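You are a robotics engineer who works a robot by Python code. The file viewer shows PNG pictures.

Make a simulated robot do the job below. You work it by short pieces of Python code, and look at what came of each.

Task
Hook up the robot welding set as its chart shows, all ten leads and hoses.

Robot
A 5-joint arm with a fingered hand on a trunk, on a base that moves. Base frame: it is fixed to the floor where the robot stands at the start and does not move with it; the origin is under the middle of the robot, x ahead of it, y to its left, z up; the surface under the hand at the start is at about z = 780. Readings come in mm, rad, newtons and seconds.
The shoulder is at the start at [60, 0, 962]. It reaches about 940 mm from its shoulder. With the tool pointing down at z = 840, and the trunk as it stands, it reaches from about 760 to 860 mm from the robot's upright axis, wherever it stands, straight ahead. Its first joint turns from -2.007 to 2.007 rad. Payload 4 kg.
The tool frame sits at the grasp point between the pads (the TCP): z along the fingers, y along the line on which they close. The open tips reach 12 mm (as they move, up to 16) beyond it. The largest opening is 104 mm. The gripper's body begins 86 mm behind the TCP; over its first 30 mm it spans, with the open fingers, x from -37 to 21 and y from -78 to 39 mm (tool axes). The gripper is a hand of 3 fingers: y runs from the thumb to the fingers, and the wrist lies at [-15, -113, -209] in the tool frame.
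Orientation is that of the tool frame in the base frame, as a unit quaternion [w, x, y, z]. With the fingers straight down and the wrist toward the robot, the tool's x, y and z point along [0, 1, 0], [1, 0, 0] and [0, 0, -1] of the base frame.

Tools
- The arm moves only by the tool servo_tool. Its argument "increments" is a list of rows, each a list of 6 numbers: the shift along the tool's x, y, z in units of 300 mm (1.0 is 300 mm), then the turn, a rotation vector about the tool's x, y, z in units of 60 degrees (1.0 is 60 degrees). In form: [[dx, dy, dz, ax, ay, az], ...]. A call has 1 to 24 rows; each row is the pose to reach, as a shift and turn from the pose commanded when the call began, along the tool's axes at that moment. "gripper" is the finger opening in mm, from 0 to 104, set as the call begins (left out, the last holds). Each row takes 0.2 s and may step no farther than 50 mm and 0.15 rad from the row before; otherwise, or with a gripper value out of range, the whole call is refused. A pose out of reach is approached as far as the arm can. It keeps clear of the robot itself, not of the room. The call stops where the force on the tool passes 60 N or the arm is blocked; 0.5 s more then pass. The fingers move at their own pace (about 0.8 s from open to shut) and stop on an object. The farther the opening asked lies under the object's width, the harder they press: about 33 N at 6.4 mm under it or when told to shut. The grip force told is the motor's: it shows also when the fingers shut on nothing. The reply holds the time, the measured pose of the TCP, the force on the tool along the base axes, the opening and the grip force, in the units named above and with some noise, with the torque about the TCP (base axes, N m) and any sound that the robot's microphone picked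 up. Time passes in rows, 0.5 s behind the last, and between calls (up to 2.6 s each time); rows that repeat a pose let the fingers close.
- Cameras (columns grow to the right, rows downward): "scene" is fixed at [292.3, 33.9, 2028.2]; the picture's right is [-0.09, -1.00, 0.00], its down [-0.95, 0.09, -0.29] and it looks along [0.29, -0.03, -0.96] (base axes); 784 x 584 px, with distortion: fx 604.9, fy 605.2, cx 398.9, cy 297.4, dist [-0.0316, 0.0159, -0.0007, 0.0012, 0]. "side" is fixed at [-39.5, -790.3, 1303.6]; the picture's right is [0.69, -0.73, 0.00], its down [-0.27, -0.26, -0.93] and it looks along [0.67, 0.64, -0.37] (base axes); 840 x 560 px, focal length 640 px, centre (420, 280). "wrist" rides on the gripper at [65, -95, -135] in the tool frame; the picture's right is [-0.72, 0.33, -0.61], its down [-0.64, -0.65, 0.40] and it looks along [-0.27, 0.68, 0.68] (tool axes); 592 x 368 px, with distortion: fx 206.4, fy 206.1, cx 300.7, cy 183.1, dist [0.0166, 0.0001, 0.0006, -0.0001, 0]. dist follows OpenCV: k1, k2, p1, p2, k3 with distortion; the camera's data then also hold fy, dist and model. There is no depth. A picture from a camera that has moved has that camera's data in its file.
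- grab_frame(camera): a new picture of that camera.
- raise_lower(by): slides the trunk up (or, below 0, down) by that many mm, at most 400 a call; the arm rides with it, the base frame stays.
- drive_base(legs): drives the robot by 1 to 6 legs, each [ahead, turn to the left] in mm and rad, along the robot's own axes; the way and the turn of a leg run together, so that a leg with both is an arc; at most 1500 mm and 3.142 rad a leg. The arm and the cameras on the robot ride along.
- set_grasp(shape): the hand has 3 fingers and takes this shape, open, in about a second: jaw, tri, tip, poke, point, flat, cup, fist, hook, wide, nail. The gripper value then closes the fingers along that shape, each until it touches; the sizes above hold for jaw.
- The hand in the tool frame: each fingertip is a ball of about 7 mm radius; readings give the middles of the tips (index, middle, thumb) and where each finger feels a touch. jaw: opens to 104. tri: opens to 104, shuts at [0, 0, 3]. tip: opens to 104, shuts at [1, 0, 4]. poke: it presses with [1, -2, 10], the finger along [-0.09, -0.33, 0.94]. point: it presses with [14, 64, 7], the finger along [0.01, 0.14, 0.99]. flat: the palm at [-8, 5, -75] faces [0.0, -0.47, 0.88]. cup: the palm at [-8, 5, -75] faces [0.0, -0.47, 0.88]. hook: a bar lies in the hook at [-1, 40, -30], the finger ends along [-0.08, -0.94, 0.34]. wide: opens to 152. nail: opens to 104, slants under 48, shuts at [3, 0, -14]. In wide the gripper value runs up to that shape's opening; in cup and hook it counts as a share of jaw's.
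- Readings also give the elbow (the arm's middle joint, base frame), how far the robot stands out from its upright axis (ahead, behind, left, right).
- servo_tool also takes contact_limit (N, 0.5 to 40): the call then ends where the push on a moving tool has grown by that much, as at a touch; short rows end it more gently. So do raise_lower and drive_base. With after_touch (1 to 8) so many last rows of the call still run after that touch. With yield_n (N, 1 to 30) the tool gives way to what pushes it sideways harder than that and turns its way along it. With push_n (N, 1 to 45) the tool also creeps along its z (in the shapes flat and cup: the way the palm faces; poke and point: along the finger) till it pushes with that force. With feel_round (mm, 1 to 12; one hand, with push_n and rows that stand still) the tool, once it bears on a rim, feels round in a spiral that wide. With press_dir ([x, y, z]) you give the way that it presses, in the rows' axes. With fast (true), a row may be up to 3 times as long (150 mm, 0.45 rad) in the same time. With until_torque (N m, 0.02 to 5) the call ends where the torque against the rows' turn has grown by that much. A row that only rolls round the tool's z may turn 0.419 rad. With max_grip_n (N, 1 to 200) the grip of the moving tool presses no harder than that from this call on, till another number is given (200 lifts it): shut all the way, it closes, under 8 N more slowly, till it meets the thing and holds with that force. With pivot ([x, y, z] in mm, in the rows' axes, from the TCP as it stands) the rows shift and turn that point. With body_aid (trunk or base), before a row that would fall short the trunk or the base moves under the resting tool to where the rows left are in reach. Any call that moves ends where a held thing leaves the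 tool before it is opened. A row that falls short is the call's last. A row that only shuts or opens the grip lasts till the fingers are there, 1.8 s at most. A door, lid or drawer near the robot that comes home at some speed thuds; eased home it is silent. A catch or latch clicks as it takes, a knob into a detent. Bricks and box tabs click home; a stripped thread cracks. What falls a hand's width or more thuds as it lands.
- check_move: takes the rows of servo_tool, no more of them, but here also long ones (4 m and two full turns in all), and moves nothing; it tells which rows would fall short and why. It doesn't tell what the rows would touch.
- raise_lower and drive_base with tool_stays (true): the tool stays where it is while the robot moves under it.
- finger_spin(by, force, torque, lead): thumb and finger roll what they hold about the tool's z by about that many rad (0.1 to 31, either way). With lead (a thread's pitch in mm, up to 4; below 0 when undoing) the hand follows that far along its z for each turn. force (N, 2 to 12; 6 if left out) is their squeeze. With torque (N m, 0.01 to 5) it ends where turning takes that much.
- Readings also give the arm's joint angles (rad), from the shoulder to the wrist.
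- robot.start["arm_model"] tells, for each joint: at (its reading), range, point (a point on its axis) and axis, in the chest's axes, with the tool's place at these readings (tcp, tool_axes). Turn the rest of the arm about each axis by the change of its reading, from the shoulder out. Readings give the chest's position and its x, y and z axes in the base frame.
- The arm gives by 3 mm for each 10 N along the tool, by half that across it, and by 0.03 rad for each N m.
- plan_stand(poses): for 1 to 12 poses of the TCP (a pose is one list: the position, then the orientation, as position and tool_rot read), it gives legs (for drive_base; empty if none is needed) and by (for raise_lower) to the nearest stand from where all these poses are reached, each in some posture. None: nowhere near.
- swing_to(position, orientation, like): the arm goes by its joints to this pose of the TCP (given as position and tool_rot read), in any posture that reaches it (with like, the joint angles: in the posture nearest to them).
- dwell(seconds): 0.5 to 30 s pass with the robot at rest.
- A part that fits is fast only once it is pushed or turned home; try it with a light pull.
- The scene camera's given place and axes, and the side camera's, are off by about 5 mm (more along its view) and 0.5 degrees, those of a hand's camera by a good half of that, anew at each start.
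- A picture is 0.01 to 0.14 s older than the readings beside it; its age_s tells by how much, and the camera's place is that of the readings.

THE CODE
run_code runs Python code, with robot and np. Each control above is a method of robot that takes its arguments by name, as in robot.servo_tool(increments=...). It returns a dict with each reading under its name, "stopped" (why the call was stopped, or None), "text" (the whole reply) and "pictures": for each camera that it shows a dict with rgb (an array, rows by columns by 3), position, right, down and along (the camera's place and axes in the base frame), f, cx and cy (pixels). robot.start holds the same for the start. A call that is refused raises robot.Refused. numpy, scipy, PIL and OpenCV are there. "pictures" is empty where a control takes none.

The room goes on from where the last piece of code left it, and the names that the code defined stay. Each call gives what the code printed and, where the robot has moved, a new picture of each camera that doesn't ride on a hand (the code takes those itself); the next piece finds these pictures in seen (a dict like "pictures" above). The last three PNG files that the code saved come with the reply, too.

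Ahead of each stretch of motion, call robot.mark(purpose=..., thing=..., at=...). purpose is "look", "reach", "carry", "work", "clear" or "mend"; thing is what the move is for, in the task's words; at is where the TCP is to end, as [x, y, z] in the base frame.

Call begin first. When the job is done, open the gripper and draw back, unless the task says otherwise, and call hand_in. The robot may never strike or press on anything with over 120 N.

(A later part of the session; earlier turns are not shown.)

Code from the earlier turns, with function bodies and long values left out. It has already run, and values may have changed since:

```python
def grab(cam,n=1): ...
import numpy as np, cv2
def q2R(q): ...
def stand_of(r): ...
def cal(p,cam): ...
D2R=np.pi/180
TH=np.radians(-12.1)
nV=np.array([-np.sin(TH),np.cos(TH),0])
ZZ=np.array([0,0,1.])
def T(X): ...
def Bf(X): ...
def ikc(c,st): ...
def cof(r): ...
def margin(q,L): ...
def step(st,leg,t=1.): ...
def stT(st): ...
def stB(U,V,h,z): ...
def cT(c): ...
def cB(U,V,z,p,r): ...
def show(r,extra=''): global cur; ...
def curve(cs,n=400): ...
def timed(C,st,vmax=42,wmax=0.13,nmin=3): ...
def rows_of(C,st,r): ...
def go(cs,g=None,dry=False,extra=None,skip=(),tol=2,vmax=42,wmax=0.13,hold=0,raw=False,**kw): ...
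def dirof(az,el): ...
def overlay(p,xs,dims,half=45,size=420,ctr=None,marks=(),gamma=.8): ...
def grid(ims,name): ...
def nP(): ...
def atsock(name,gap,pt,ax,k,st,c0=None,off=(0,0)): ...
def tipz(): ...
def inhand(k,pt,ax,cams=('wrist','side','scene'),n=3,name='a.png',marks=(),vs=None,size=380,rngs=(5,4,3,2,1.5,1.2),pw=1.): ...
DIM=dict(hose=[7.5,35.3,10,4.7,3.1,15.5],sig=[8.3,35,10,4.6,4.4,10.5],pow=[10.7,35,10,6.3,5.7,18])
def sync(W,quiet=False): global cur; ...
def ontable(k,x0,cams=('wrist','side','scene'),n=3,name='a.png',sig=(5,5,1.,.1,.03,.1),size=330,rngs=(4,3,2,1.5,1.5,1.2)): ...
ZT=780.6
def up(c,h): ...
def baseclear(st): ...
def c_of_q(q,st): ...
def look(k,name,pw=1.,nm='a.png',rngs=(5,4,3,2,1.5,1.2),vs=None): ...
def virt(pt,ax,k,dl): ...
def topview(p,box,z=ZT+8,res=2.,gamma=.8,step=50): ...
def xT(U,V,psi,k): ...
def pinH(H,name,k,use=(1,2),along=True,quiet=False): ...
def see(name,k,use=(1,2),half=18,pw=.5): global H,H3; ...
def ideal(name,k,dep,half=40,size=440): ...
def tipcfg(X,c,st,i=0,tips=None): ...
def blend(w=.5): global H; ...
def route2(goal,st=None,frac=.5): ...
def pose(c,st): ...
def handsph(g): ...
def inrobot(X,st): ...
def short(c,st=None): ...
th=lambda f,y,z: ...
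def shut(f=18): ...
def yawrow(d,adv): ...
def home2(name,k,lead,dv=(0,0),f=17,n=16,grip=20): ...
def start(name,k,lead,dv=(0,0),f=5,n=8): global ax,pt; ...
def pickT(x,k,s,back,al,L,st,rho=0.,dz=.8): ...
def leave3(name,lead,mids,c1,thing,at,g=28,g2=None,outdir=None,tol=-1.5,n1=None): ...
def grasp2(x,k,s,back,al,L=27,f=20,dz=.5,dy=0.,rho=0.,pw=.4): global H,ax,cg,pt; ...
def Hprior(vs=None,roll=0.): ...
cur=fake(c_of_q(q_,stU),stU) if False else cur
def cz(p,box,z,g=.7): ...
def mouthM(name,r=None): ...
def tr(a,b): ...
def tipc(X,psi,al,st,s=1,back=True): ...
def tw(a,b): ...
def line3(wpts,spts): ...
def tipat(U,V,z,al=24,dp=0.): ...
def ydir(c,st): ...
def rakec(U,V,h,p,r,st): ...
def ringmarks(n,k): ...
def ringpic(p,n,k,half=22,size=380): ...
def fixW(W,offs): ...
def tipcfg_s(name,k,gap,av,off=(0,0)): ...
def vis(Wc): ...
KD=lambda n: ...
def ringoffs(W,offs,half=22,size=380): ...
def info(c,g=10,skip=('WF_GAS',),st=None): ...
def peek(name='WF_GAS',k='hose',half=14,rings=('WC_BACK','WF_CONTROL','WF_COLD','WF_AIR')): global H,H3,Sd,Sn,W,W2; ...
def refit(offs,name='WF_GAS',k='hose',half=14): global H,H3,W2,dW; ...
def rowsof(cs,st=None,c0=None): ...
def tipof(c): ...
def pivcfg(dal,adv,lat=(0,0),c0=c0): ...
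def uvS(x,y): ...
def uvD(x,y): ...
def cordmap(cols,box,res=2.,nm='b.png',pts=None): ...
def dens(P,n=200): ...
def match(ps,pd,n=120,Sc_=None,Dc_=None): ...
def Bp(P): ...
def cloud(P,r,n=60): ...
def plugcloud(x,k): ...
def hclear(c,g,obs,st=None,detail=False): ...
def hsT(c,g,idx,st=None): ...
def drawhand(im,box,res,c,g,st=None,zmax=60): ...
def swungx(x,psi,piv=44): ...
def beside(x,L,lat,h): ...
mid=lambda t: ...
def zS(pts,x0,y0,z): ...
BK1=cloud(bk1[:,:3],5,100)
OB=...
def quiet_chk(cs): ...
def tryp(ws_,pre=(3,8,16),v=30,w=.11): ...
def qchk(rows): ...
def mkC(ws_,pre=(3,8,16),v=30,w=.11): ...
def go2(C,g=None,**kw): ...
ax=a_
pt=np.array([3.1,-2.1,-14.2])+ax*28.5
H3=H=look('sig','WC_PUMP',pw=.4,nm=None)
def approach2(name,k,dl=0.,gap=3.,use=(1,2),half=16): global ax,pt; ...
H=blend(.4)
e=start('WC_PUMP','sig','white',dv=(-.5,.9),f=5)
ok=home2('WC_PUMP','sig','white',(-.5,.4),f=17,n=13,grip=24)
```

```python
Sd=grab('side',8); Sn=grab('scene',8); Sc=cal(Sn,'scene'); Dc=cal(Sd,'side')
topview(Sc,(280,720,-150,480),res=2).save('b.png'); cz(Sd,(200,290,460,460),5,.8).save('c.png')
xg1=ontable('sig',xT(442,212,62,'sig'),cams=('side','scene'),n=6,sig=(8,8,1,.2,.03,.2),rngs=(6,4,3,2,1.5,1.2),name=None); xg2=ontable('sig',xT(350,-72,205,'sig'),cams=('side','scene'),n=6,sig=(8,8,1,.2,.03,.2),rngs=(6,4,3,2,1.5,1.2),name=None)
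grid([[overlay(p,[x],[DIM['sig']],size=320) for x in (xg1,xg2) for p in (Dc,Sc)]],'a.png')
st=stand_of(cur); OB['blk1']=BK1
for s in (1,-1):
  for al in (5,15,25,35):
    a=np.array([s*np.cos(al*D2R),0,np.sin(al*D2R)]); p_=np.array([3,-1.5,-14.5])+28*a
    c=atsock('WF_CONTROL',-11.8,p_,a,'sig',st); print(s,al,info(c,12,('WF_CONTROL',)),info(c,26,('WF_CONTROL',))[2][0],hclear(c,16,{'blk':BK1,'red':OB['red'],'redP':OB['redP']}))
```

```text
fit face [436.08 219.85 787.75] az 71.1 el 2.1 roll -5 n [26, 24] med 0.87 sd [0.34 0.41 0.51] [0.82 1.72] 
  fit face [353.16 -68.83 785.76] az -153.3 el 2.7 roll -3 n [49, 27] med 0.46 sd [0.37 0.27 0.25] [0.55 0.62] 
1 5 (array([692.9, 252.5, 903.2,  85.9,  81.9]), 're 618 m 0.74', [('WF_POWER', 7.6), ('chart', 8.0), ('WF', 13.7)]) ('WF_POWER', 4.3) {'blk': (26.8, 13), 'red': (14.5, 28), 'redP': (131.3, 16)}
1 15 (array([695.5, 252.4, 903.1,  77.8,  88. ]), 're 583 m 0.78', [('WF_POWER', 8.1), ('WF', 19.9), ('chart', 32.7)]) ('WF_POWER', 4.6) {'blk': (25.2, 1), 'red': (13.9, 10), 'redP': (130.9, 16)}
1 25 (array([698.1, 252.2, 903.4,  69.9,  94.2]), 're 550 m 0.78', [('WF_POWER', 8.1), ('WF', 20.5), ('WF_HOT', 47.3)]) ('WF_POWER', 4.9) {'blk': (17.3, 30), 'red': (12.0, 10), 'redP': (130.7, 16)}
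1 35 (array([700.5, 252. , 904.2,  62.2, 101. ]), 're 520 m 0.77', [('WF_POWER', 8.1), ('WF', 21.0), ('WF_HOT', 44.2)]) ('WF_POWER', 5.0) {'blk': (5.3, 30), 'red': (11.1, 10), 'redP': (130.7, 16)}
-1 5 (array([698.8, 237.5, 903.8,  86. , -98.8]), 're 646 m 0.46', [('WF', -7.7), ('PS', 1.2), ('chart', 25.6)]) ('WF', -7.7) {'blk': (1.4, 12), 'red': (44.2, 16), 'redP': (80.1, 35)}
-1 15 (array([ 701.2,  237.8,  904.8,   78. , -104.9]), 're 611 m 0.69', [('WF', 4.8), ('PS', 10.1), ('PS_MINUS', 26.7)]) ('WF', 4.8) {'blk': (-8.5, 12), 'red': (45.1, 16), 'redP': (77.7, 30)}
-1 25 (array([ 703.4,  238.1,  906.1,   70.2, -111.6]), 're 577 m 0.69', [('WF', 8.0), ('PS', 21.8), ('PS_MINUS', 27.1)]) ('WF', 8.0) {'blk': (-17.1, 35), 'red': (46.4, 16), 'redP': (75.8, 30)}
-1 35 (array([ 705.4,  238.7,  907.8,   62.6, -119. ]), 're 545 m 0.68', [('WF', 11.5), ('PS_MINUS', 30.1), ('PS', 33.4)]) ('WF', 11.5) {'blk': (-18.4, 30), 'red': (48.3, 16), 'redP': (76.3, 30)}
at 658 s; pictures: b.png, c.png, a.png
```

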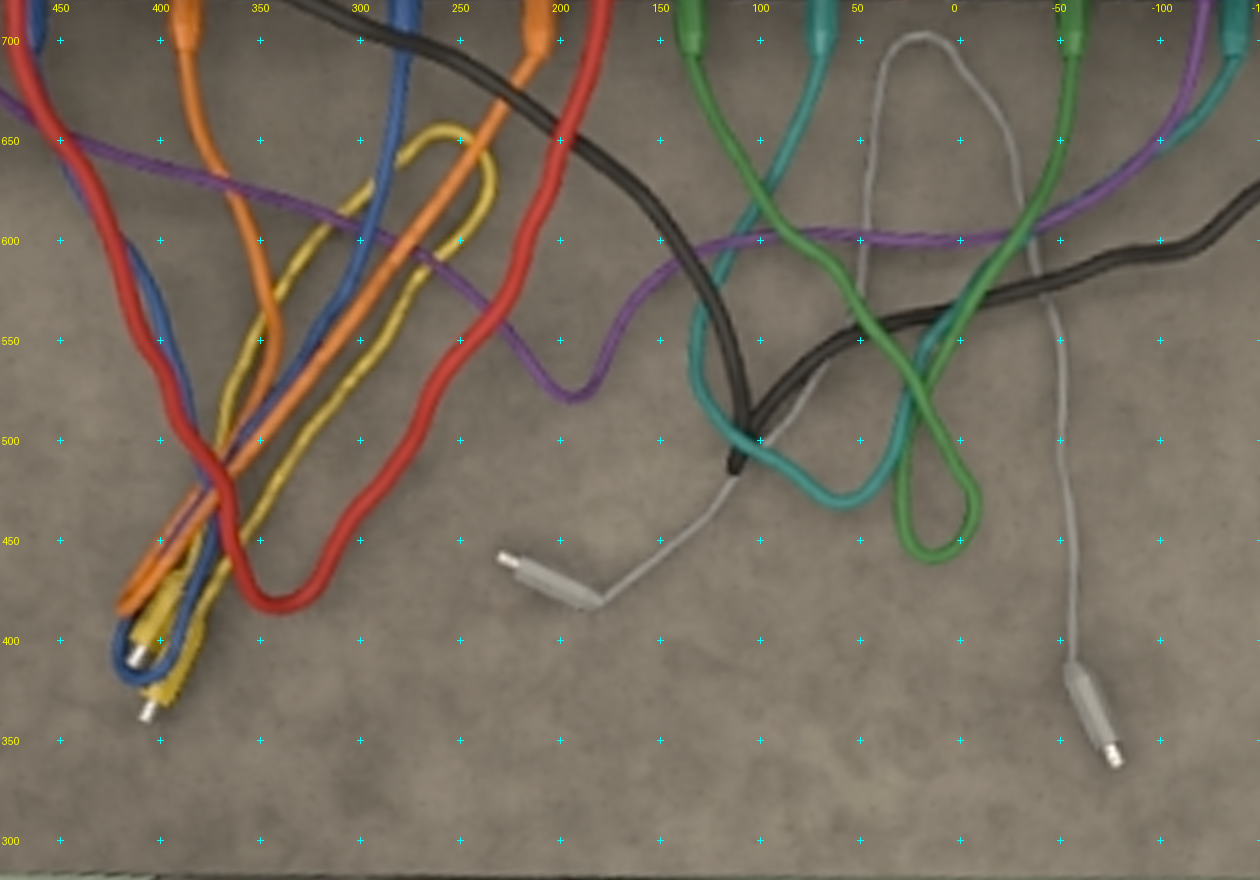

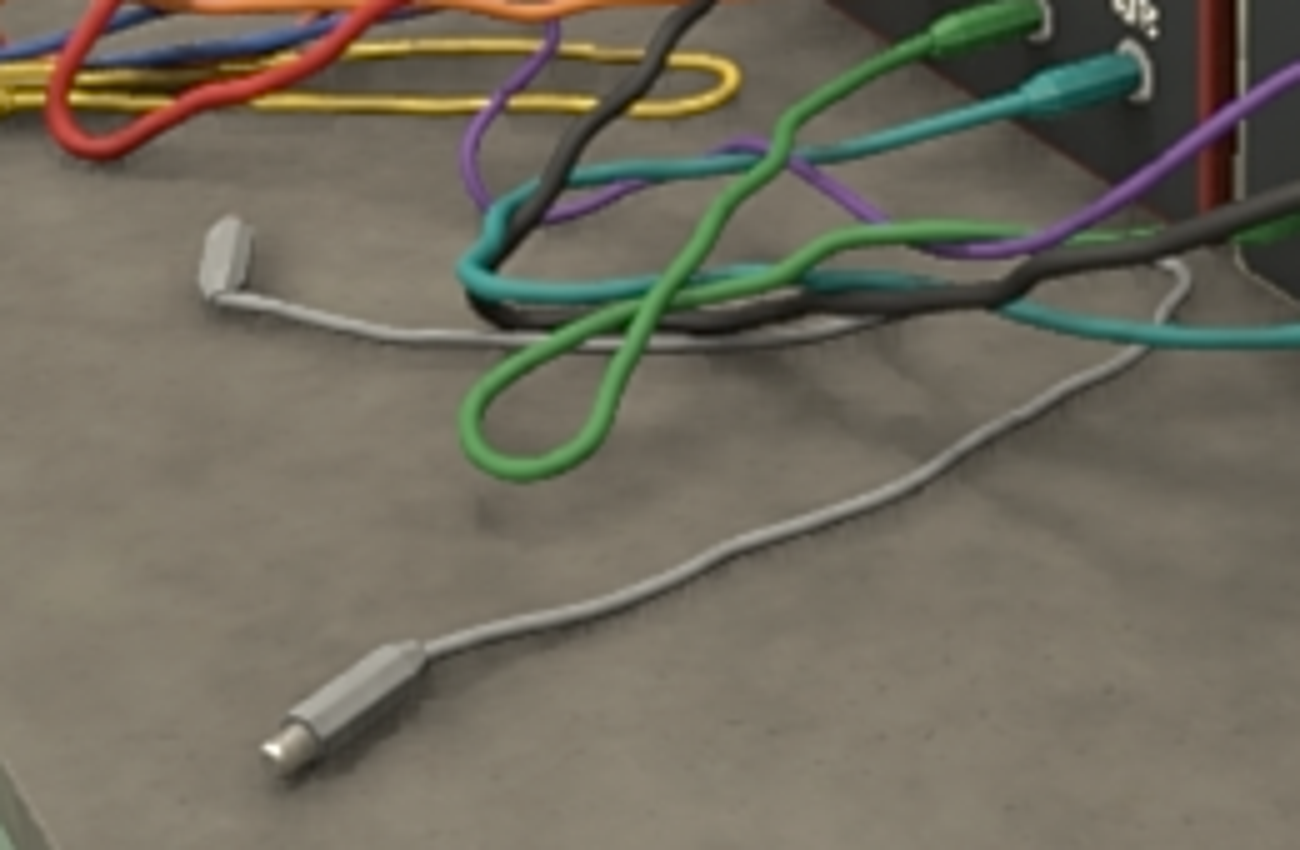

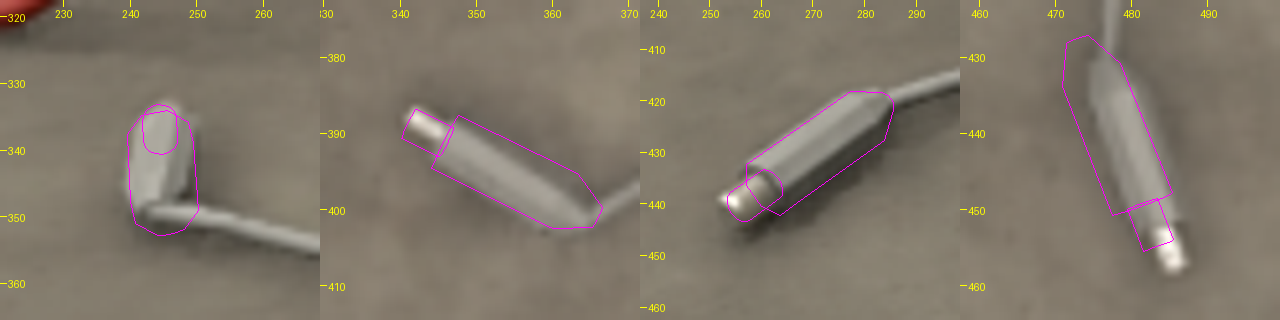

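```python
xg1=xT(436,220,70,'sig'); xy1=xT(371,401,153,'sig'); xy2=xT(394,410,150,'sig')
def ins(name,s,al,st,gap=-11.8):
    a=np.array([s*np.cos(al*D2R),0,np.sin(al*D2R)]); return atsock(name,gap,np.array([3,-1.5,-14.5])+28*a,a,'sig',st)
def ev(c,st): q,R,re=ikc(c,st)[:3]; return '%.2f/%d/J%d'%(margin(q,re),re,np.degrees(-q[0]))
for U_,V_,h_,z_ in [(48,400,-78.5,1056),(30,260,-70,1056),(0,260,-70,1056),(0,230,-70,1056),(10,250,-78,1056),(-20,250,-78,1056),(10,250,-70,1120),(40,250,-70,1120)]:
    s_=stB(U_,V_,h_,z_); o=[(U_,V_,h_,z_)]
    cg,e=pickT(xg1,'sig',1,False,25,28,s_)[:2]; o+=['g1 mis %.0f'%np.degrees(e),ev(cg,s_)]
    cg,e=pickT(xy1,'sig',-1,True,35,28,s_)[:2]; o+=['y mis %.0f'%np.degrees(e),ev(cg,s_)]
    for n,s,al in (('WF_CONTROL',1,12),('RB_SENSOR',-1,15),('WF_CRASH',-1,15),('WF_CRASH',1,10)): o+=[n[3:6],ev(ins(n,s,al,s_),s_)]
    print(*o)
s_=stB(10,250,-72,1056)
for n in ('RB_SENSOR','WF_CRASH'):
  for s in (1,-1):
    for al in (10,20,30): c=ins(n,s,al,s_); print(n,s,al,info(c,12,(n,),s_)[2],info(c,26,(n,),s_)[2][0])
```

```text
(48, 400, -78.5, 1056) g1 mis -36 -0.01/265/J52 y mis -19 0.47/498/J84 CON 0.78/592/J67 SEN 0.08/683/J50 CRA 0.53/638/J60 CRA 0.50/642/J54
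(30, 260, -70, 1056) g1 mis -15 -0.06/248/J63 y mis 1 0.27/549/J96 CON 0.71/590/J71 SEN 0.48/643/J52 CRA 0.72/620/J63 CRA 0.82/610/J57
(0, 260, -70, 1056) g1 mis -15 0.02/276/J64 y mis -1 0.30/575/J94 CON 0.71/620/J71 SEN 0.19/672/J53 CRA 0.42/649/J63 CRA 0.52/639/J58
(0, 230, -70, 1056) g1 mis -11 0.02/276/J68 y mis 3 0.23/589/J98 CON 0.66/621/J74 SEN 0.27/665/J55 CRA 0.45/647/J65 CRA 0.57/634/J60
(10, 250, -78, 1056) g1 mis -13 0.02/274/J74 y mis 1 0.13/579/J104 CON 0.55/619/J80 SEN 0.24/667/J62 CRA 0.45/646/J72 CRA 0.56/635/J67
(-20, 250, -78, 1056) g1 mis -13 0.11/302/J74 y mis -1 0.16/606/J102 CON 0.43/648/J80 SEN -0.04/696/J62 CRA 0.16/676/J72 CRA 0.27/664/J67
(10, 250, -70, 1120) g1 mis -14 0.09/296/J65 y mis 1 0.27/585/J96 CON 0.69/606/J72 SEN 0.36/655/J54 CRA 0.58/634/J64 CRA 0.69/623/J59
(40, 250, -70, 1120) g1 mis -14 0.01/271/J65 y mis 3 0.23/560/J98 CON 0.69/576/J72 SEN 0.65/626/J53 CRA 0.84/604/J63 CRA 0.93/593/J58
RB_SENSOR 1 10 [('RB_BUS', 3.7), ('RB', 19.3), ('chart', 21.6)] ('RB_BUS', -0.5)
RB_SENSOR 1 20 [('RB_BUS', 4.3), ('RB', 21.2), ('WF', 34.1)] ('RB_BUS', -0.1)
RB_SENSOR 1 30 [('RB_BUS', 5.0), ('RB', 21.8), ('WF', 34.0)] ('RB_BUS', 0.6)
RB_SENSOR -1 10 [('WF', 0.1), ('RB', 4.3), ('chart', 32.0)] ('WF', 0.1)
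RB_SENSOR -1 20 [('RB', 7.4), ('WF', 13.5), ('RB_BUS', 37.0)] ('RB', 7.4)
RB_SENSOR -1 30 [('RB', 10.8), ('WF', 18.9), ('RB_BUS', 39.8)] ('RB', 10.8)
WF_CRASH 1 10 [('WF', 18.9), ('chart', 21.2), ('RB', 27.9)] ('WF', 18.9)
WF_CRASH 1 20 [('WF', 20.8), ('WF_POWER', 35.6), ('RB', 38.8)] ('WF', 20.8)
WF_CRASH 1 30 [('WF', 21.4), ('WF_POWER', 35.5), ('RB', 44.0)] ('WF', 21.3)
WF_CRASH -1 10 [('WF', -0.4), ('WF_POWER', 6.5), ('chart', 31.4)] ('WF', -0.4)
WF_CRASH -1 20 [('WF_POWER', 6.7), ('WF', 7.0), ('WF_GAS', 46.9)] ('WF_POWER', 3.9)
WF_CRASH -1 30 [('WF_POWER', 5.0), ('WF', 10.4), ('WF_GAS', 45.2)] ('WF_POWER', 4.7)
at 658 s; pictures: none, as the robot has not moved
```

```python
res=[]
for U_ in (-20,-5,10,25):
 for V_ in (215,235,255):
  for z_ in (1056,1110,1160,1200):
    s_=stB(U_,V_,-70,z_); ms=[]
    cg,e=pickT(xg1,'sig',1,False,24,28,s_)[:2]; cs_=[cg,up(cg,20)]; cy,e2=pickT(xy1,'sig',-1,True,35,28,s_)[:2]; cs_+=[cy,ins('WF_CONTROL',1,10,s_),ins('RB_SENSOR',-1,17,s_),ins('WF_CRASH',-1,17,s_)]
    ms=[margin(*ikc(c,s_)[0:3:2]) for c in cs_]; res.append((round(min(ms),2),U_,V_,z_,np.round(ms,2).tolist(),round(np.degrees(e)),round(np.degrees(e2)),round(np.degrees(-ikc(cy,s_)[0][0]))))
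for r_ in sorted(res,reverse=True)[:10]: print(r_)
print([r_ for r_ in sorted(res,reverse=True) if r_[3]==1056][:3])
```

```text
(np.float64(0.24), -5, 255, 1200, [0.28, 0.24, 0.29, 0.61, 0.24, 0.46], -13, 0, 95)
(np.float64(0.24), -5, 235, 1200, [0.29, 0.24, 0.25, 0.6, 0.29, 0.48], -10, 2, 98)
(np.float64(0.21), -5, 215, 1200, [0.29, 0.24, 0.21, 0.58, 0.33, 0.49], -8, 4, 100)
(np.float64(0.21), -20, 215, 1160, [0.24, 0.21, 0.23, 0.47, 0.22, 0.37], -8, 3, 99)
(np.float64(0.2), 10, 255, 1200, [0.25, 0.2, 0.28, 0.7, 0.39, 0.61], -13, 0, 96)
(np.float64(0.2), 10, 235, 1200, [0.25, 0.2, 0.23, 0.67, 0.44, 0.63], -10, 3, 99)
(np.float64(0.19), 10, 215, 1200, [0.25, 0.21, 0.19, 0.64, 0.48, 0.64], -8, 5, 101)
(np.float64(0.19), -20, 215, 1200, [0.33, 0.28, 0.23, 0.44, 0.19, 0.34], -8, 3, 99)
(np.float64(0.17), 25, 255, 1200, [0.21, 0.17, 0.26, 0.7, 0.53, 0.76], -14, 1, 97)
(np.float64(0.17), 25, 235, 1200, [0.21, 0.17, 0.22, 0.67, 0.58, 0.78], -11, 4, 100)
[(np.float64(0.07), -20, 255, 1056, [0.09, 0.07, 0.31, 0.45, 0.09, 0.3], -13, -1, 94), (np.float64(0.07), -20, 235, 1056, [0.09, 0.07, 0.27, 0.44, 0.13, 0.31], -10, 1, 97), (np.float64(0.07), -20, 215, 1056, [0.09, 0.07, 0.23, 0.42, 0.18, 0.32], -8, 3, 99)]
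at 658 s; pictures: none, as the robot has not moved
```

```python
st=stand_of(cur); goal=stB(2,245,-70,1160); legs=route2(goal); print(np.round(legs,2))
s_=st
for l_ in legs:
    for t in (.5,1): print(stT(step(s_,[l_[0]*t,l_[1]*t])).round(1),round(baseclear(step(s_,[l_[0]*t,l_[1]*t]))))
    s_=step(s_,l_)
cg,e=pickT(xg1,'sig',1,False,24,28,goal)[:2]; print(np.degrees(e),info(cg,28,(),goal),hclear(cg,28,OB,goal))
ch=up(cg,130); ch[3]+=.35; qh=ikc(ch,goal)[0]; print(info(ch,28,(),goal))
st2=st.copy(); st2[3]=1160; cp=c_of_q(qh,st2); print(info(cp,28,(),st2),hclear(cp,28,OB,st2))
for t in (0,.25,.5,.75,1):
    s_=st2
    for i,l_ in enumerate(legs): f_=np.clip(2*t-i,0,1); s_=step(s_,[l_[0]*f_,l_[1]*f_])
    c=c_of_q(qh,s_); print(cT(c).round(),min((v[0],k) for k,v in hclear(c,28,OB,s_).items()))
```

```text
[[85.36 -1.04]
 [85.36  1.19]]
[  44.6  358.3 -108.3 1056.7] 412
[  21.5  323.  -138.1 1056.7] 453
[  -0.2  287.  -104.  1056.7] 494
[   2.   245.   -70.  1056.7] 525
-11.808373152874125 (array([429. , 197.3, 775.3,  46.9,  36.5]), 're 327 m 0.18', [('tips', 1.8), ('table', 2.4), ('WF_GAS', 185.6)]) {'pur': (46.6, 6), 'red': (93.2, 0), 'blk': (52.1, 9), 'teal': (49.6, 9), 'grn': (102.7, 30), 'redP': (108.4, 16), 'blk1': (61.9, 9)}
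(array([429. , 197.3, 905.3,  66.9,  36.5]), 're 332 m 0.20', [('table', 124.7), ('tips', 125.3), ('WF_POWER', 170.7)])
(array([462.4, 290.3, 905.3,  66.9,  36.5]), 're 332 m 0.20', [('table', 124.7), ('tips', 125.3), ('WF_POWER', 162.5)]) {'pur': (102.1, 6), 'red': (54.6, 6), 'blk': (117.6, 9), 'teal': (148.3, 26), 'grn': (204.1, 9), 'redP': (84.8, 2), 'blk1': (117.6, 9)}
[462. 290. 905.  67.  36.] (54.6, 'red')
[350.  56. 905.  67.  36.] (121.4, 'teal')
[137. -91. 905.  67.  36.] (323.2, 'grn')
[327.   8. 905.  67.  36.] (143.3, 'grn')
[429. 197. 905.  67.  36.] (93.5, 'blk')
at 658 s; pictures: none, as the robot has not moved
```

```python
xs=swungx(xg1,42,30); xg2=xT(346,-72,205,'sig')
for z_ in (1056,1100,1130,1160,1200):
    s_=st.copy(); s_[3]=z_; o=[z_]
    cg,e=pickT(xs,'sig',1,False,24,28,s_)[:2]; o+=['g1 mis %.0f'%np.degrees(e),ev(cg,s_),ev(up(cg,25),s_)]
    cg,e=pickT(xy1,'sig',-1,True,38,28,s_)[:2]; o+=['y mis %.0f'%np.degrees(e),ev(cg,s_)]
    cg,e=pickT(xg2,'sig',-1,False,35,28,s_)[:2]; o+=['g2 mis %.0f'%np.degrees(e),ev(cg,s_)]
    for n,s,al in (('WF_CONTROL',1,12),('RB_SENSOR',-1,20),('PS_FEEDER',-1,20),('PS_COOLER',-1,20)): o+=[n[3:6],ev(ins(n,s,al,s_),s_)]
    print(*o)
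```

```text
1056 g1 mis -7 -0.00/268/J52 -0.02/261/J52 y mis -18 0.48/505/J84 g2 mis 51 0.33/372/J27 CON 0.78/593/J67 SEN 0.26/665/J50 FEE 0.27/634/J96 COO 0.20/651/J100
1100 g1 mis -7 0.06/287/J52 0.02/276/J52 y mis -18 0.48/516/J84 g2 mis 51 0.38/386/J27 CON 0.78/589/J67 SEN 0.30/662/J50 FEE 0.27/625/J96 COO 0.20/642/J100
1130 g1 mis -7 0.11/303/J52 0.07/290/J52 y mis -18 0.48/525/J84 g2 mis 51 0.42/398/J27 CON 0.78/588/J67 SEN 0.30/661/J50 FEE 0.27/621/J96 COO 0.20/638/J100
1160 g1 mis -7 0.16/321/J52 0.12/306/J52 y mis -18 0.48/536/J84 g2 mis 51 0.47/412/J27 CON 0.78/589/J67 SEN 0.29/662/J50 FEE 0.27/618/J96 COO 0.20/635/J100
1200 g1 mis -7 0.25/347/J52 0.20/330/J52 y mis -18 0.48/553/J84 g2 mis 51 0.55/433/J27 CON 0.78/592/J67 SEN 0.26/665/J50 FEE 0.27/616/J96 COO 0.20/634/J100
at 658 s; pictures: none, as the robot has not moved
```

```python
rows_of_old=rows_of
def rows_of(C,st,r): return rowsof(list(C),st,cof(r))
s2=st.copy(); s2[3]=1160; cg=pickT(xs,'sig',1,False,24,28,s2)[0]
leave3('WC_PUMP','white',[],cB(625,530,880,66,-78),'grey lead, first plug',cg,g=26,outdir=ZZ*.7-nP()*.65+nV*.1)
show(robot.raise_lower(by=1160-stand_of(cur)[3]))
st=stand_of(cur); c0=cof(cur); cg=pickT(xs,'sig',1,False,24,28,st)[0]
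T44=[[0.8,29.8,-14.2],[-9.3,-4.4,-48.8],[0.6,-30.5,-15.0]]
XA=beside(xg1,1,-19,11); cA=tipcfg(XA,cg,st,2,T44); print(T(XA),info(cA,44,()),hclear(cA,44,dict(OB,g1=plugcloud(xg1,'sig'))))
C=list(timed(curve([c0,cB(530,450,985,66,-45),cB(450,310,945,62,5),cA+np.r_[0,0,75,.12,-.05],up(cA,24)]),st,42,.14))
print(len(C),[min((v[0],k) for k,v in hclear(c,44,OB).items()) for c in C[::2]]); go(C,raw=True,dry=True)
```

```text
t 659.2 stop None c [706.91 533.33 830.2   66.7  -86.55] st [  47.43  400.85  -78.48 1056.7 ] F [-0.73  0.56  0.6 ] g 27.4 0.1 
    joints allow a turn about the tool's z of : [0.0, -0.175]
rows 5 clear [('PS', 15.8), ('PS_ROBOT', 41.2), ('table', 45.0), ('WC_OUT', 48.6)] margin 0.21
t 660.7 stop None c [624.44 530.17 880.8   65.73 -78.15] st [  47.33  400.83  -78.48 1056.7 ] F [-0.1  -0.02  0.2 ] g 26.7 0.1 
    joints allow a turn about the tool's z of : [0.0, -0.524]
   err [-0.56  0.17  0.8  -0.27 -0.15]
t 662.5 stop None c [625.   532.34 984.1   66.06 -77.75] st [  48.83  400.02  -78.48 1159.5 ] F [0.05 0.73 0.3 ] g 26.7 0.1 
[417.8  225.56 791.6 ] (array([440.6, 204.6, 777.7,  46.9,  36.5]), 're 323 m 0.17', [('tips', 4.1), ('table', 4.7), ('WF_GAS', 182.9)]) {'pur': (45.6, 6), 'red': (63.6, 16), 'blk': (46.2, 7), 'teal': (44.0, 9), 'grn': (118.8, 28), 'redP': (80.0, 16), 'blk1': (55.8, 9), 'g1': (-0.0, 23)}
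23 [(83.5, 'redP'), (79.8, 'redP'), (85.1, 'redP'), (69.4, 'redP'), (55.2, 'redP'), (42.4, 'redP'), (51.9, 'redP'), (78.6, 'redP'), (68.5, 'red'), (59.3, 'red'), (54.1, 'teal'), (44.8, 'teal')]
rows 23 clear [('tips', 28.1), ('table', 28.7), ('PS_ROBOT', 54.7), ('PS_PLUS', 86.6)] margin 0.08
at 662 s; pictures: scene, side
```

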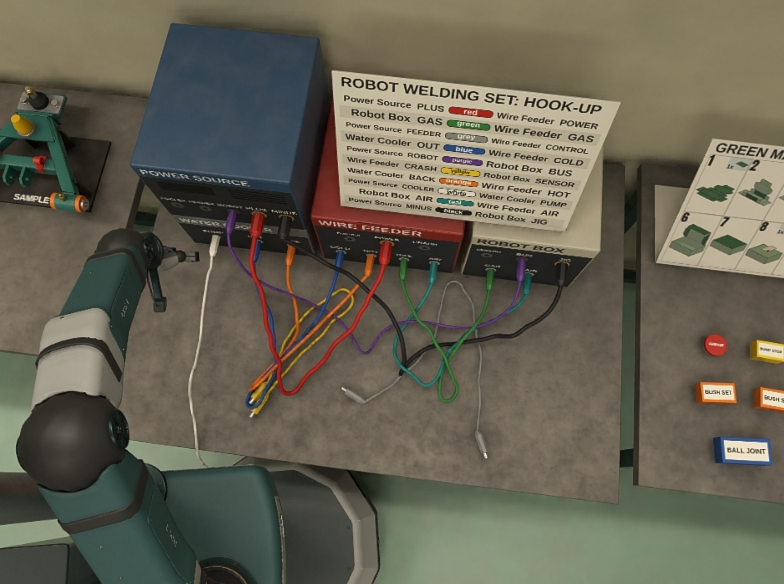

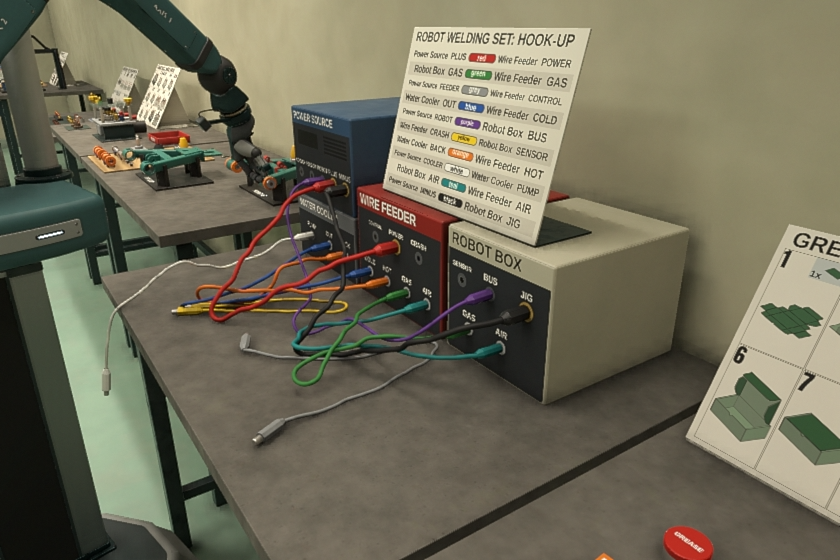

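```python
t1=qchk(rowsof(C)); t2=qchk(rowsof(C[::2]+[C[-1],cA,cg])); print(t1,t2)
if t1.startswith('every') and t2.startswith('every'):
    robot.mark(purpose='reach',thing='grey lead, first plug',at=cg[:3].tolist())
    go2(C,g=44)
    xg1=ontable('sig',xg1,cams=('wrist','side'),sig=(4,4,.5,.1,.02,.2),size=450); print(T(xg1[:3]),cur['fingertips'])
```

```text
every row is in reach every row is in reach
t 667.6 stop None c [438.55 205.6  800.5   47.02  36.63] st [  48.85  399.93  -78.48 1159.5 ] F [-0.07 -0.63 -0.3 ] g 42.9 0.1 
    joints allow a turn about the tool's z of : [0.0, 0.0]
  fit face [437.69 219.27 788.5 ] az 65.6 el -1.0 roll 13 n [58, 23] med 0.32 sd [0.13 0.14 0.33] [0.47 0.77] 
  sync [ 1.25 -0.28  0.25]
[437.69 219.27 788.5 ] [[1.3, 29.0, -12.4], [-9.6, -4.2, -47.1], [0.5, -30.8, -15.4]]
at 668 s; pictures: scene, side, a.png
```

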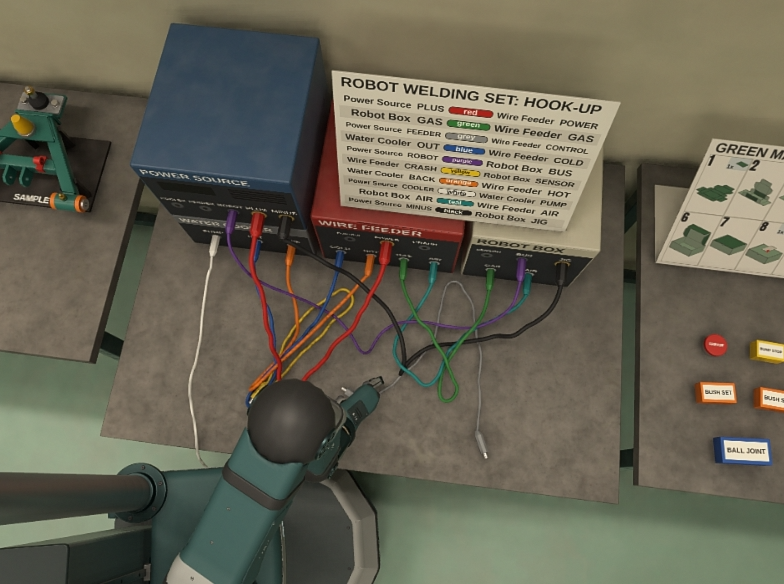

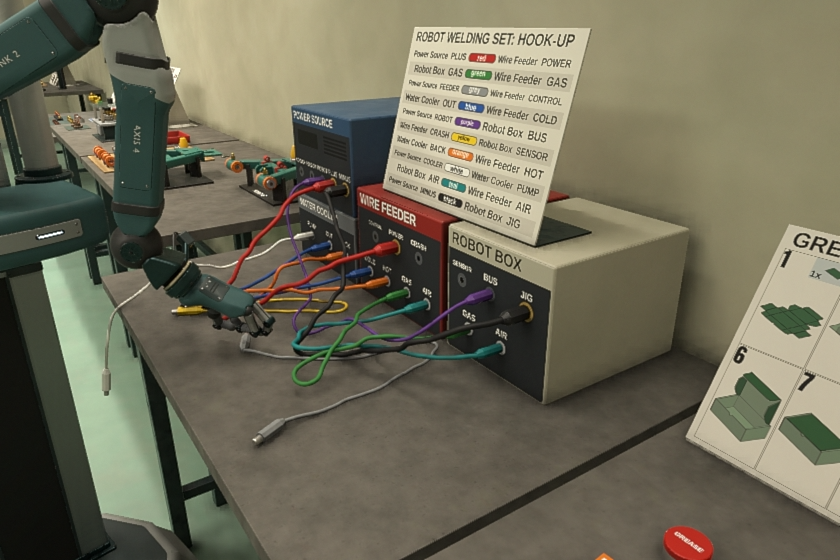

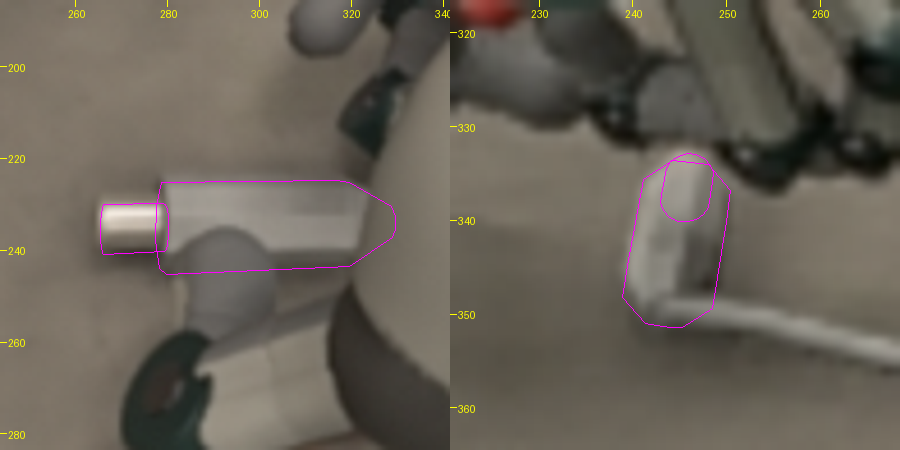

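```python
st=stand_of(cur); xs=swungx(xg1,39,31); cg=pickT(xs,'sig',1,False,24,28,st)[0]
cA=tipcfg(beside(xg1,2,-19.5,11.5),cg,st,2); cB_=tipcfg(beside(xs,4,-14.3,11.5),cg,st,2)
mid=lambda t:cA+(cB_-cA)*t
go([up(cA,15),up(cA,5),cA,mid(.25),mid(.55),mid(.85),mid(1.0),mid(.85)],raw=True,tol=-1)
xg1=ontable('sig',xs,cams=('wrist','side'),sig=(6,6,.5,.25,.02,.3),size=450,rngs=(8,6,4,3,2,1.5,1.2)); print(T(xg1[:3]),np.degrees(xg1[3]-TH))
```

```text
rows 8 clear [('tips', 4.3), ('table', 4.9), ('WF_GAS', 162.8), ('WF_HOT', 169.2)] margin 0.14
t 669.5 stop None c [456.57 198.82 778.4   46.63  36.91] st [  48.76  399.9   -78.48 1159.5 ] F [ 0.52 -0.5   0.3 ] g 42.9 0.1 
    joints allow a turn about the tool's z of : [0.0, 0.0]
   err [-0.95 -0.36  0.57 -0.22  0.41]
  fit face [448.97 212.06 787.94] az 49.5 el 0.4 roll 17 n [69, 19] med 0.52 sd [0.23 0.23 0.52] [0.8  1.08] 
  sync [ 0.47  0.   -0.96]
[448.97 212.06 787.94] 49.544951260581726
at 670 s; pictures: scene, side, a.png
```

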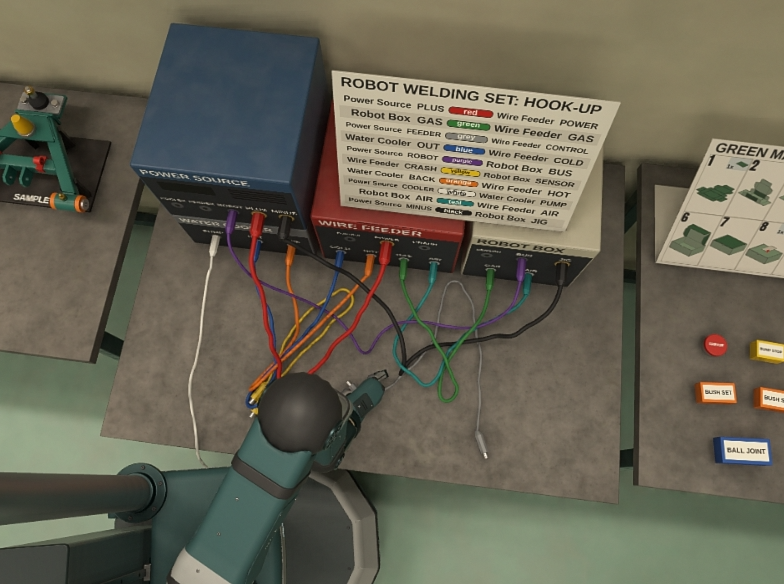

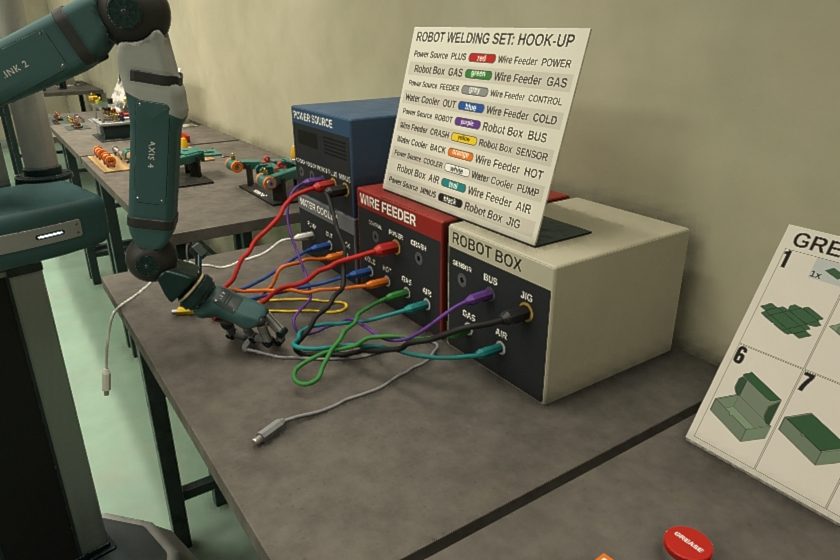

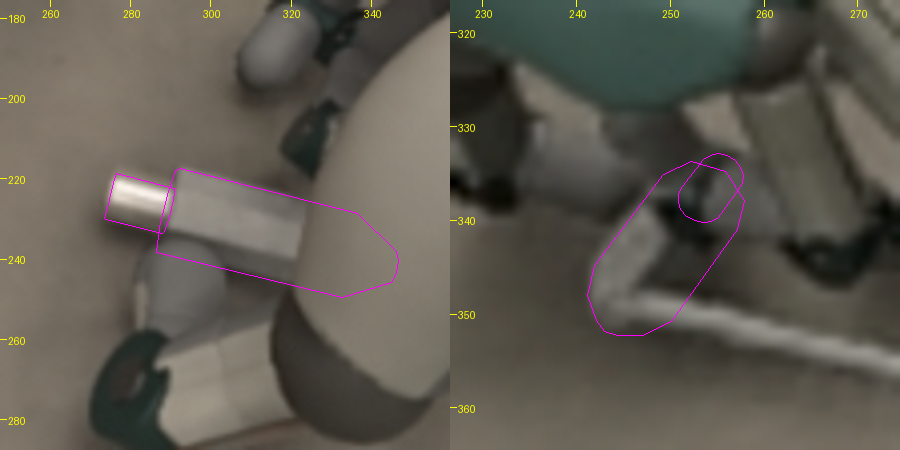

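```python
xs=swungx(xg1,40,45); cg=pickT(xs,'sig',1,False,24,28,st)[0]; c0=cof(cur)
cB_=tipcfg(beside(xs,5,-14.3,11.2),cg,st,2); c1=up(cg,2.6); yv=ikc(cg,st)[1][:,1]
go([c0+(cB_-c0)*.6,cB_,cB_+(c1-cB_)*.2-np.r_[yv*1.5,0,0],cB_+(c1-cB_)*.6,c1],raw=True,tol=-1)
xg1=ontable('sig',xs,cams=('wrist','side'),sig=(4,4,.5,.15,.02,.3),size=450,rngs=(5,4,3,2,1.5,1.2)); print(T(xg1[:3]),np.degrees(xg1[3]-TH),tipz())
```

```text
rows 5 clear [('tips', 4.0), ('table', 4.5), ('WF_GAS', 158.4), ('WF_HOT', 166.8)] margin 0.17
t 671.1 stop None c [436.49 189.92 779.6   46.73  36.15] st [  48.76  399.9   -78.48 1159.5 ] F [ 0.13 -0.59  0.4 ] g 42.9 0.0 
    joints allow a turn about the tool's z of : [0.0, 0.0]
   err [-0.07 -1.17  1.67 -0.12 -0.34]
  fit face [450.47 211.15 795.85] az 35.4 el -5.9 roll 33 n [134, 13] med 0.68 sd [0.17 0.2  0.32] [0.88 1.16] 
  sync [0.85 0.84 0.  ]
[450.47 211.15 795.85] 35.38192866623718 [10.94 13.22]
at 671 s; pictures: scene, side, a.png
```

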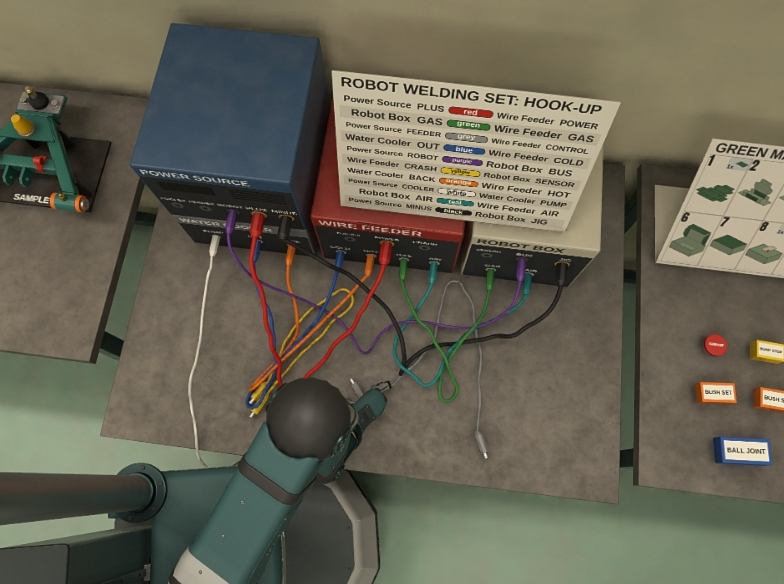

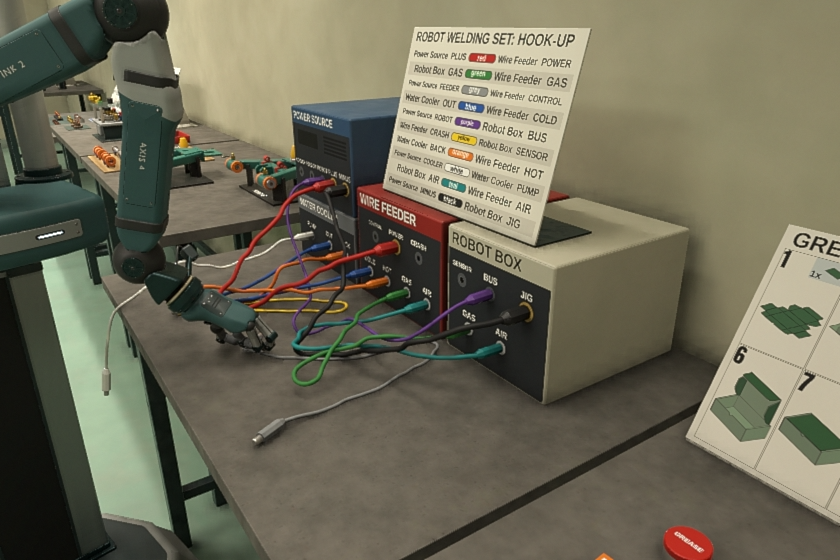

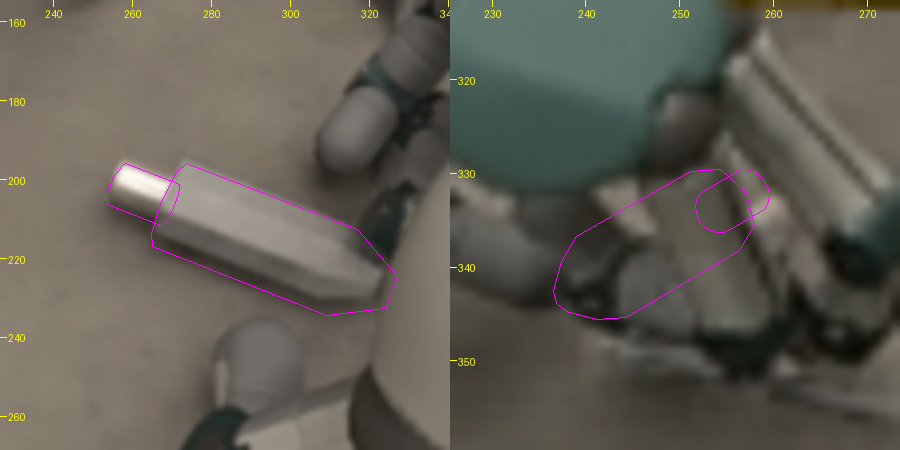

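```python
xs[2]=ZT+7.8; xs[4]=0
xg1=ontable('sig',xs,cams=('wrist',),n=5,sig=(4,4,.05,.15,.002,.3),size=450,rngs=(5,4,3,2,1.5,1.2)); print(T(xg1[:3]),np.degrees(xg1[3]-TH),tipz())
cg,e=pickT(xg1,'sig',1,False,24,28,st)[:2]; print(np.degrees(e),cT(cg),cT(cof(cur)))
```

```text
fit face [454.99 207.73 788.4 ] az 40.7 el 0.0 roll 32 n [102] med 0.58 sd [0.09 0.09 0.05] [0.28 0.12] 
  sync [0. 0. 0.]
[454.99 207.73 788.4 ] 40.664408698562795 [10.94 13.22]
-5.33547639936159 [437.51 191.84 775.33  46.85  36.49] [437.34 190.76 779.6   46.81  36.22]
at 671 s; pictures: a.png
```

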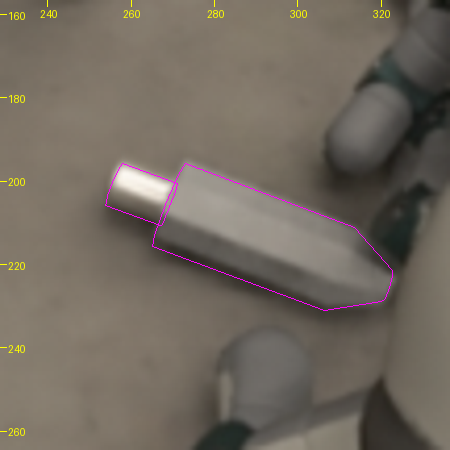

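```python
def pinch(x,k,s,back,al,L=28,g=None,f=20,dz=0.,n=2):
    global pt,ax,H,cg
    st=stand_of(cur); cg,e=pickT(x,k,s,back,al,L,st)[:2]; cg=up(cg,dz); c0=cof(cur); h=c0[2]-cg[2]
    ts=(.35,.7,.92,1) if h>12 else (.6,1)
    C=[]
    for t in ts: c=c0+(cg-c0)*min(1,t*1.6); c[2]=c0[2]-h*t; C.append(c)
    go2(C,g=g); z=tipz(); print('mis %.0f tips at'%np.degrees(e),z)
    if np.linalg.norm(cur['ft_force'])>6: print('TOUCH'); return False
    if z.mean()>10.3+dz: go2([up(cof(cur),8.8+dz-z.mean())]); print(tipz())
    ok=shut(f); W=grab('wrist',5); sync(W,True)
    R=q2R(cur['tool_rot']); P=np.array(cur['position']); ax=R.T@dirof(x[3],0); pt=R.T@(x[:3]-P); t_=np.array(cur['fingertips']); pt[1]+=(t_[0,1]+t_[2,1])/2-(pt-ax*L)[1]
    return ok
ok=pinch(xg1,'sig',1,False,24,g=28); print(ok,pt,ax)
H=inhand('sig',pt,ax,cams=('wrist','scene'),pw=1.)
```

```text
t 671.9 stop None c [436.63 192.6  776.    46.77  36.28] st [  48.64  399.98  -78.48 1159.5 ] F [-0.31  0.03  1.  ] g 30.7 11.3 
    touch : [None, [-10.0, 2.8, -23.3], None]
    joints allow a turn about the tool's z of : [0.0, 0.0]
mis -5 tips at [8.1  9.68]
t 672.8 stop None c [436.52 191.66 776.4   46.63  36.19] st [  48.32  400.02  -78.48 1159.6 ] F [0.57 0.22 4.9 ] g 12.8 20.2 
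    mean force : [-0.44, -0.36, 2.03]
    touch : [[-0.2, 7.3, -10.6], None, [2.7, -9.0, -10.1]]
    joints allow a turn about the tool's z of : [0.0, 0.0]
[[4.3, 12.1, -15.1], [-8.8, -3.9, -54.8], [3.4, -14.5, -15.1]] [11.4  10.91]
True [26.32 -3.72 -1.4 ] [ 0.91 -0.09  0.4 ]
  fit face [457.15 206.23 783.38] az 42.1 el 5.3 roll 176 n [68, 24] med 0.67 sd [0.5  0.39 0.78] [1.42 1.91] 
  in hand [25.09 -0.37  3.55] [0.942, -0.114, 0.317] offset y,out [ 3.68 10.94] L 25.8
at 673 s; pictures: scene, side, a.png
```

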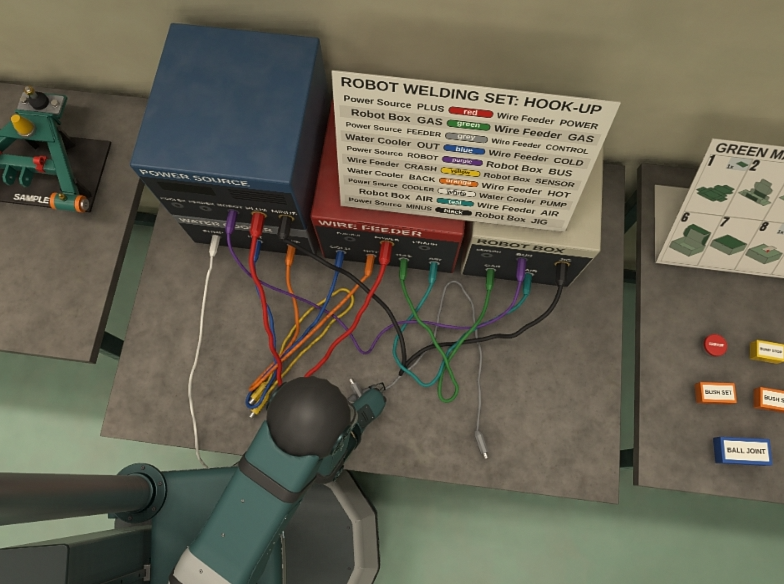

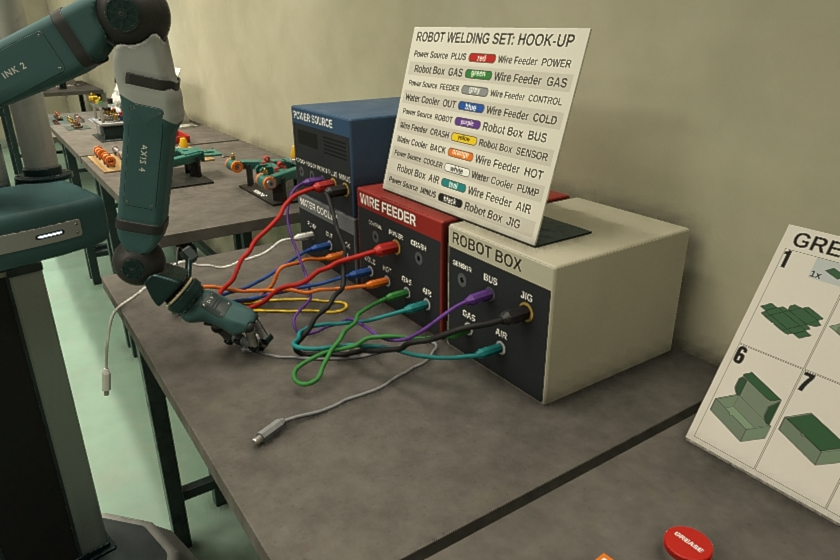

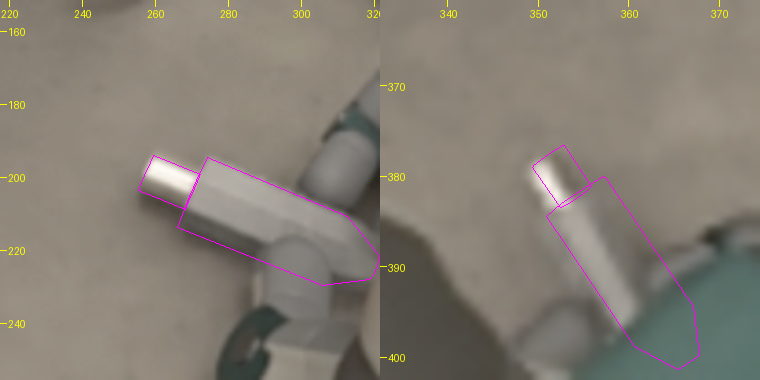

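```python
st=stand_of(cur); c0=cof(cur)
cI=atsock('WF_CONTROL',14,pt,ax,'sig',st); print(info(cI,12,()),hclear(cI,16,{'blk':BK1,'red':OB['red']}))
robot.mark(purpose='carry',thing='grey lead to Wire Feeder CONTROL',at=cI[:3].tolist())
go2([up(c0,3),up(c0,8),up(c0,16)+np.r_[0,0,0,.02,0],up(c0,28)+np.r_[Bf([2,3,0]),.06,.02],up(c0,40)+np.r_[Bf([5,8,0]),.1,.06]])
H=inhand('sig',pt,ax,pw=.5); print(cur['fingertips'])
```

```text
(array([673.1, 251.1, 905.5,  74.1,  97.5]), 're 536 m 0.78', [('WF_POWER', 8.5), ('WF', 41.9), ('WF_HOT', 50.2)]) {'blk': (-2.6, 27), 'red': (7.3, 9)}
t 674.5 stop None c [441.13 200.22 814.    52.3   39.85] st [  48.78  399.81  -78.48 1159.5 ] F [-0.03 -0.82  0.4 ] g 9.9 19.9 
    touch : [[0.2, 7.3, -9.3], None, [0.8, -8.5, -9.1]]
    joints allow a turn about the tool's z of : [0.0, 0.0]
  fit face [460.77 212.64 829.75] az 37.4 el -3.0 roll -118 n [41, 6, 26] med 0.82 sd [0.22 0.22 0.53] [0.54 0.9 ] 
  in hand [26.69 -2.75 -3.75] [0.894, -0.054, 0.445] offset y,out [-0.24 -1.04] L 25.4
[[3.6, 12.1, -13.1], [-8.9, -2.4, -58.6], [3.4, -14.5, -15.1]]
at 674 s; pictures: scene, side, a.png
```

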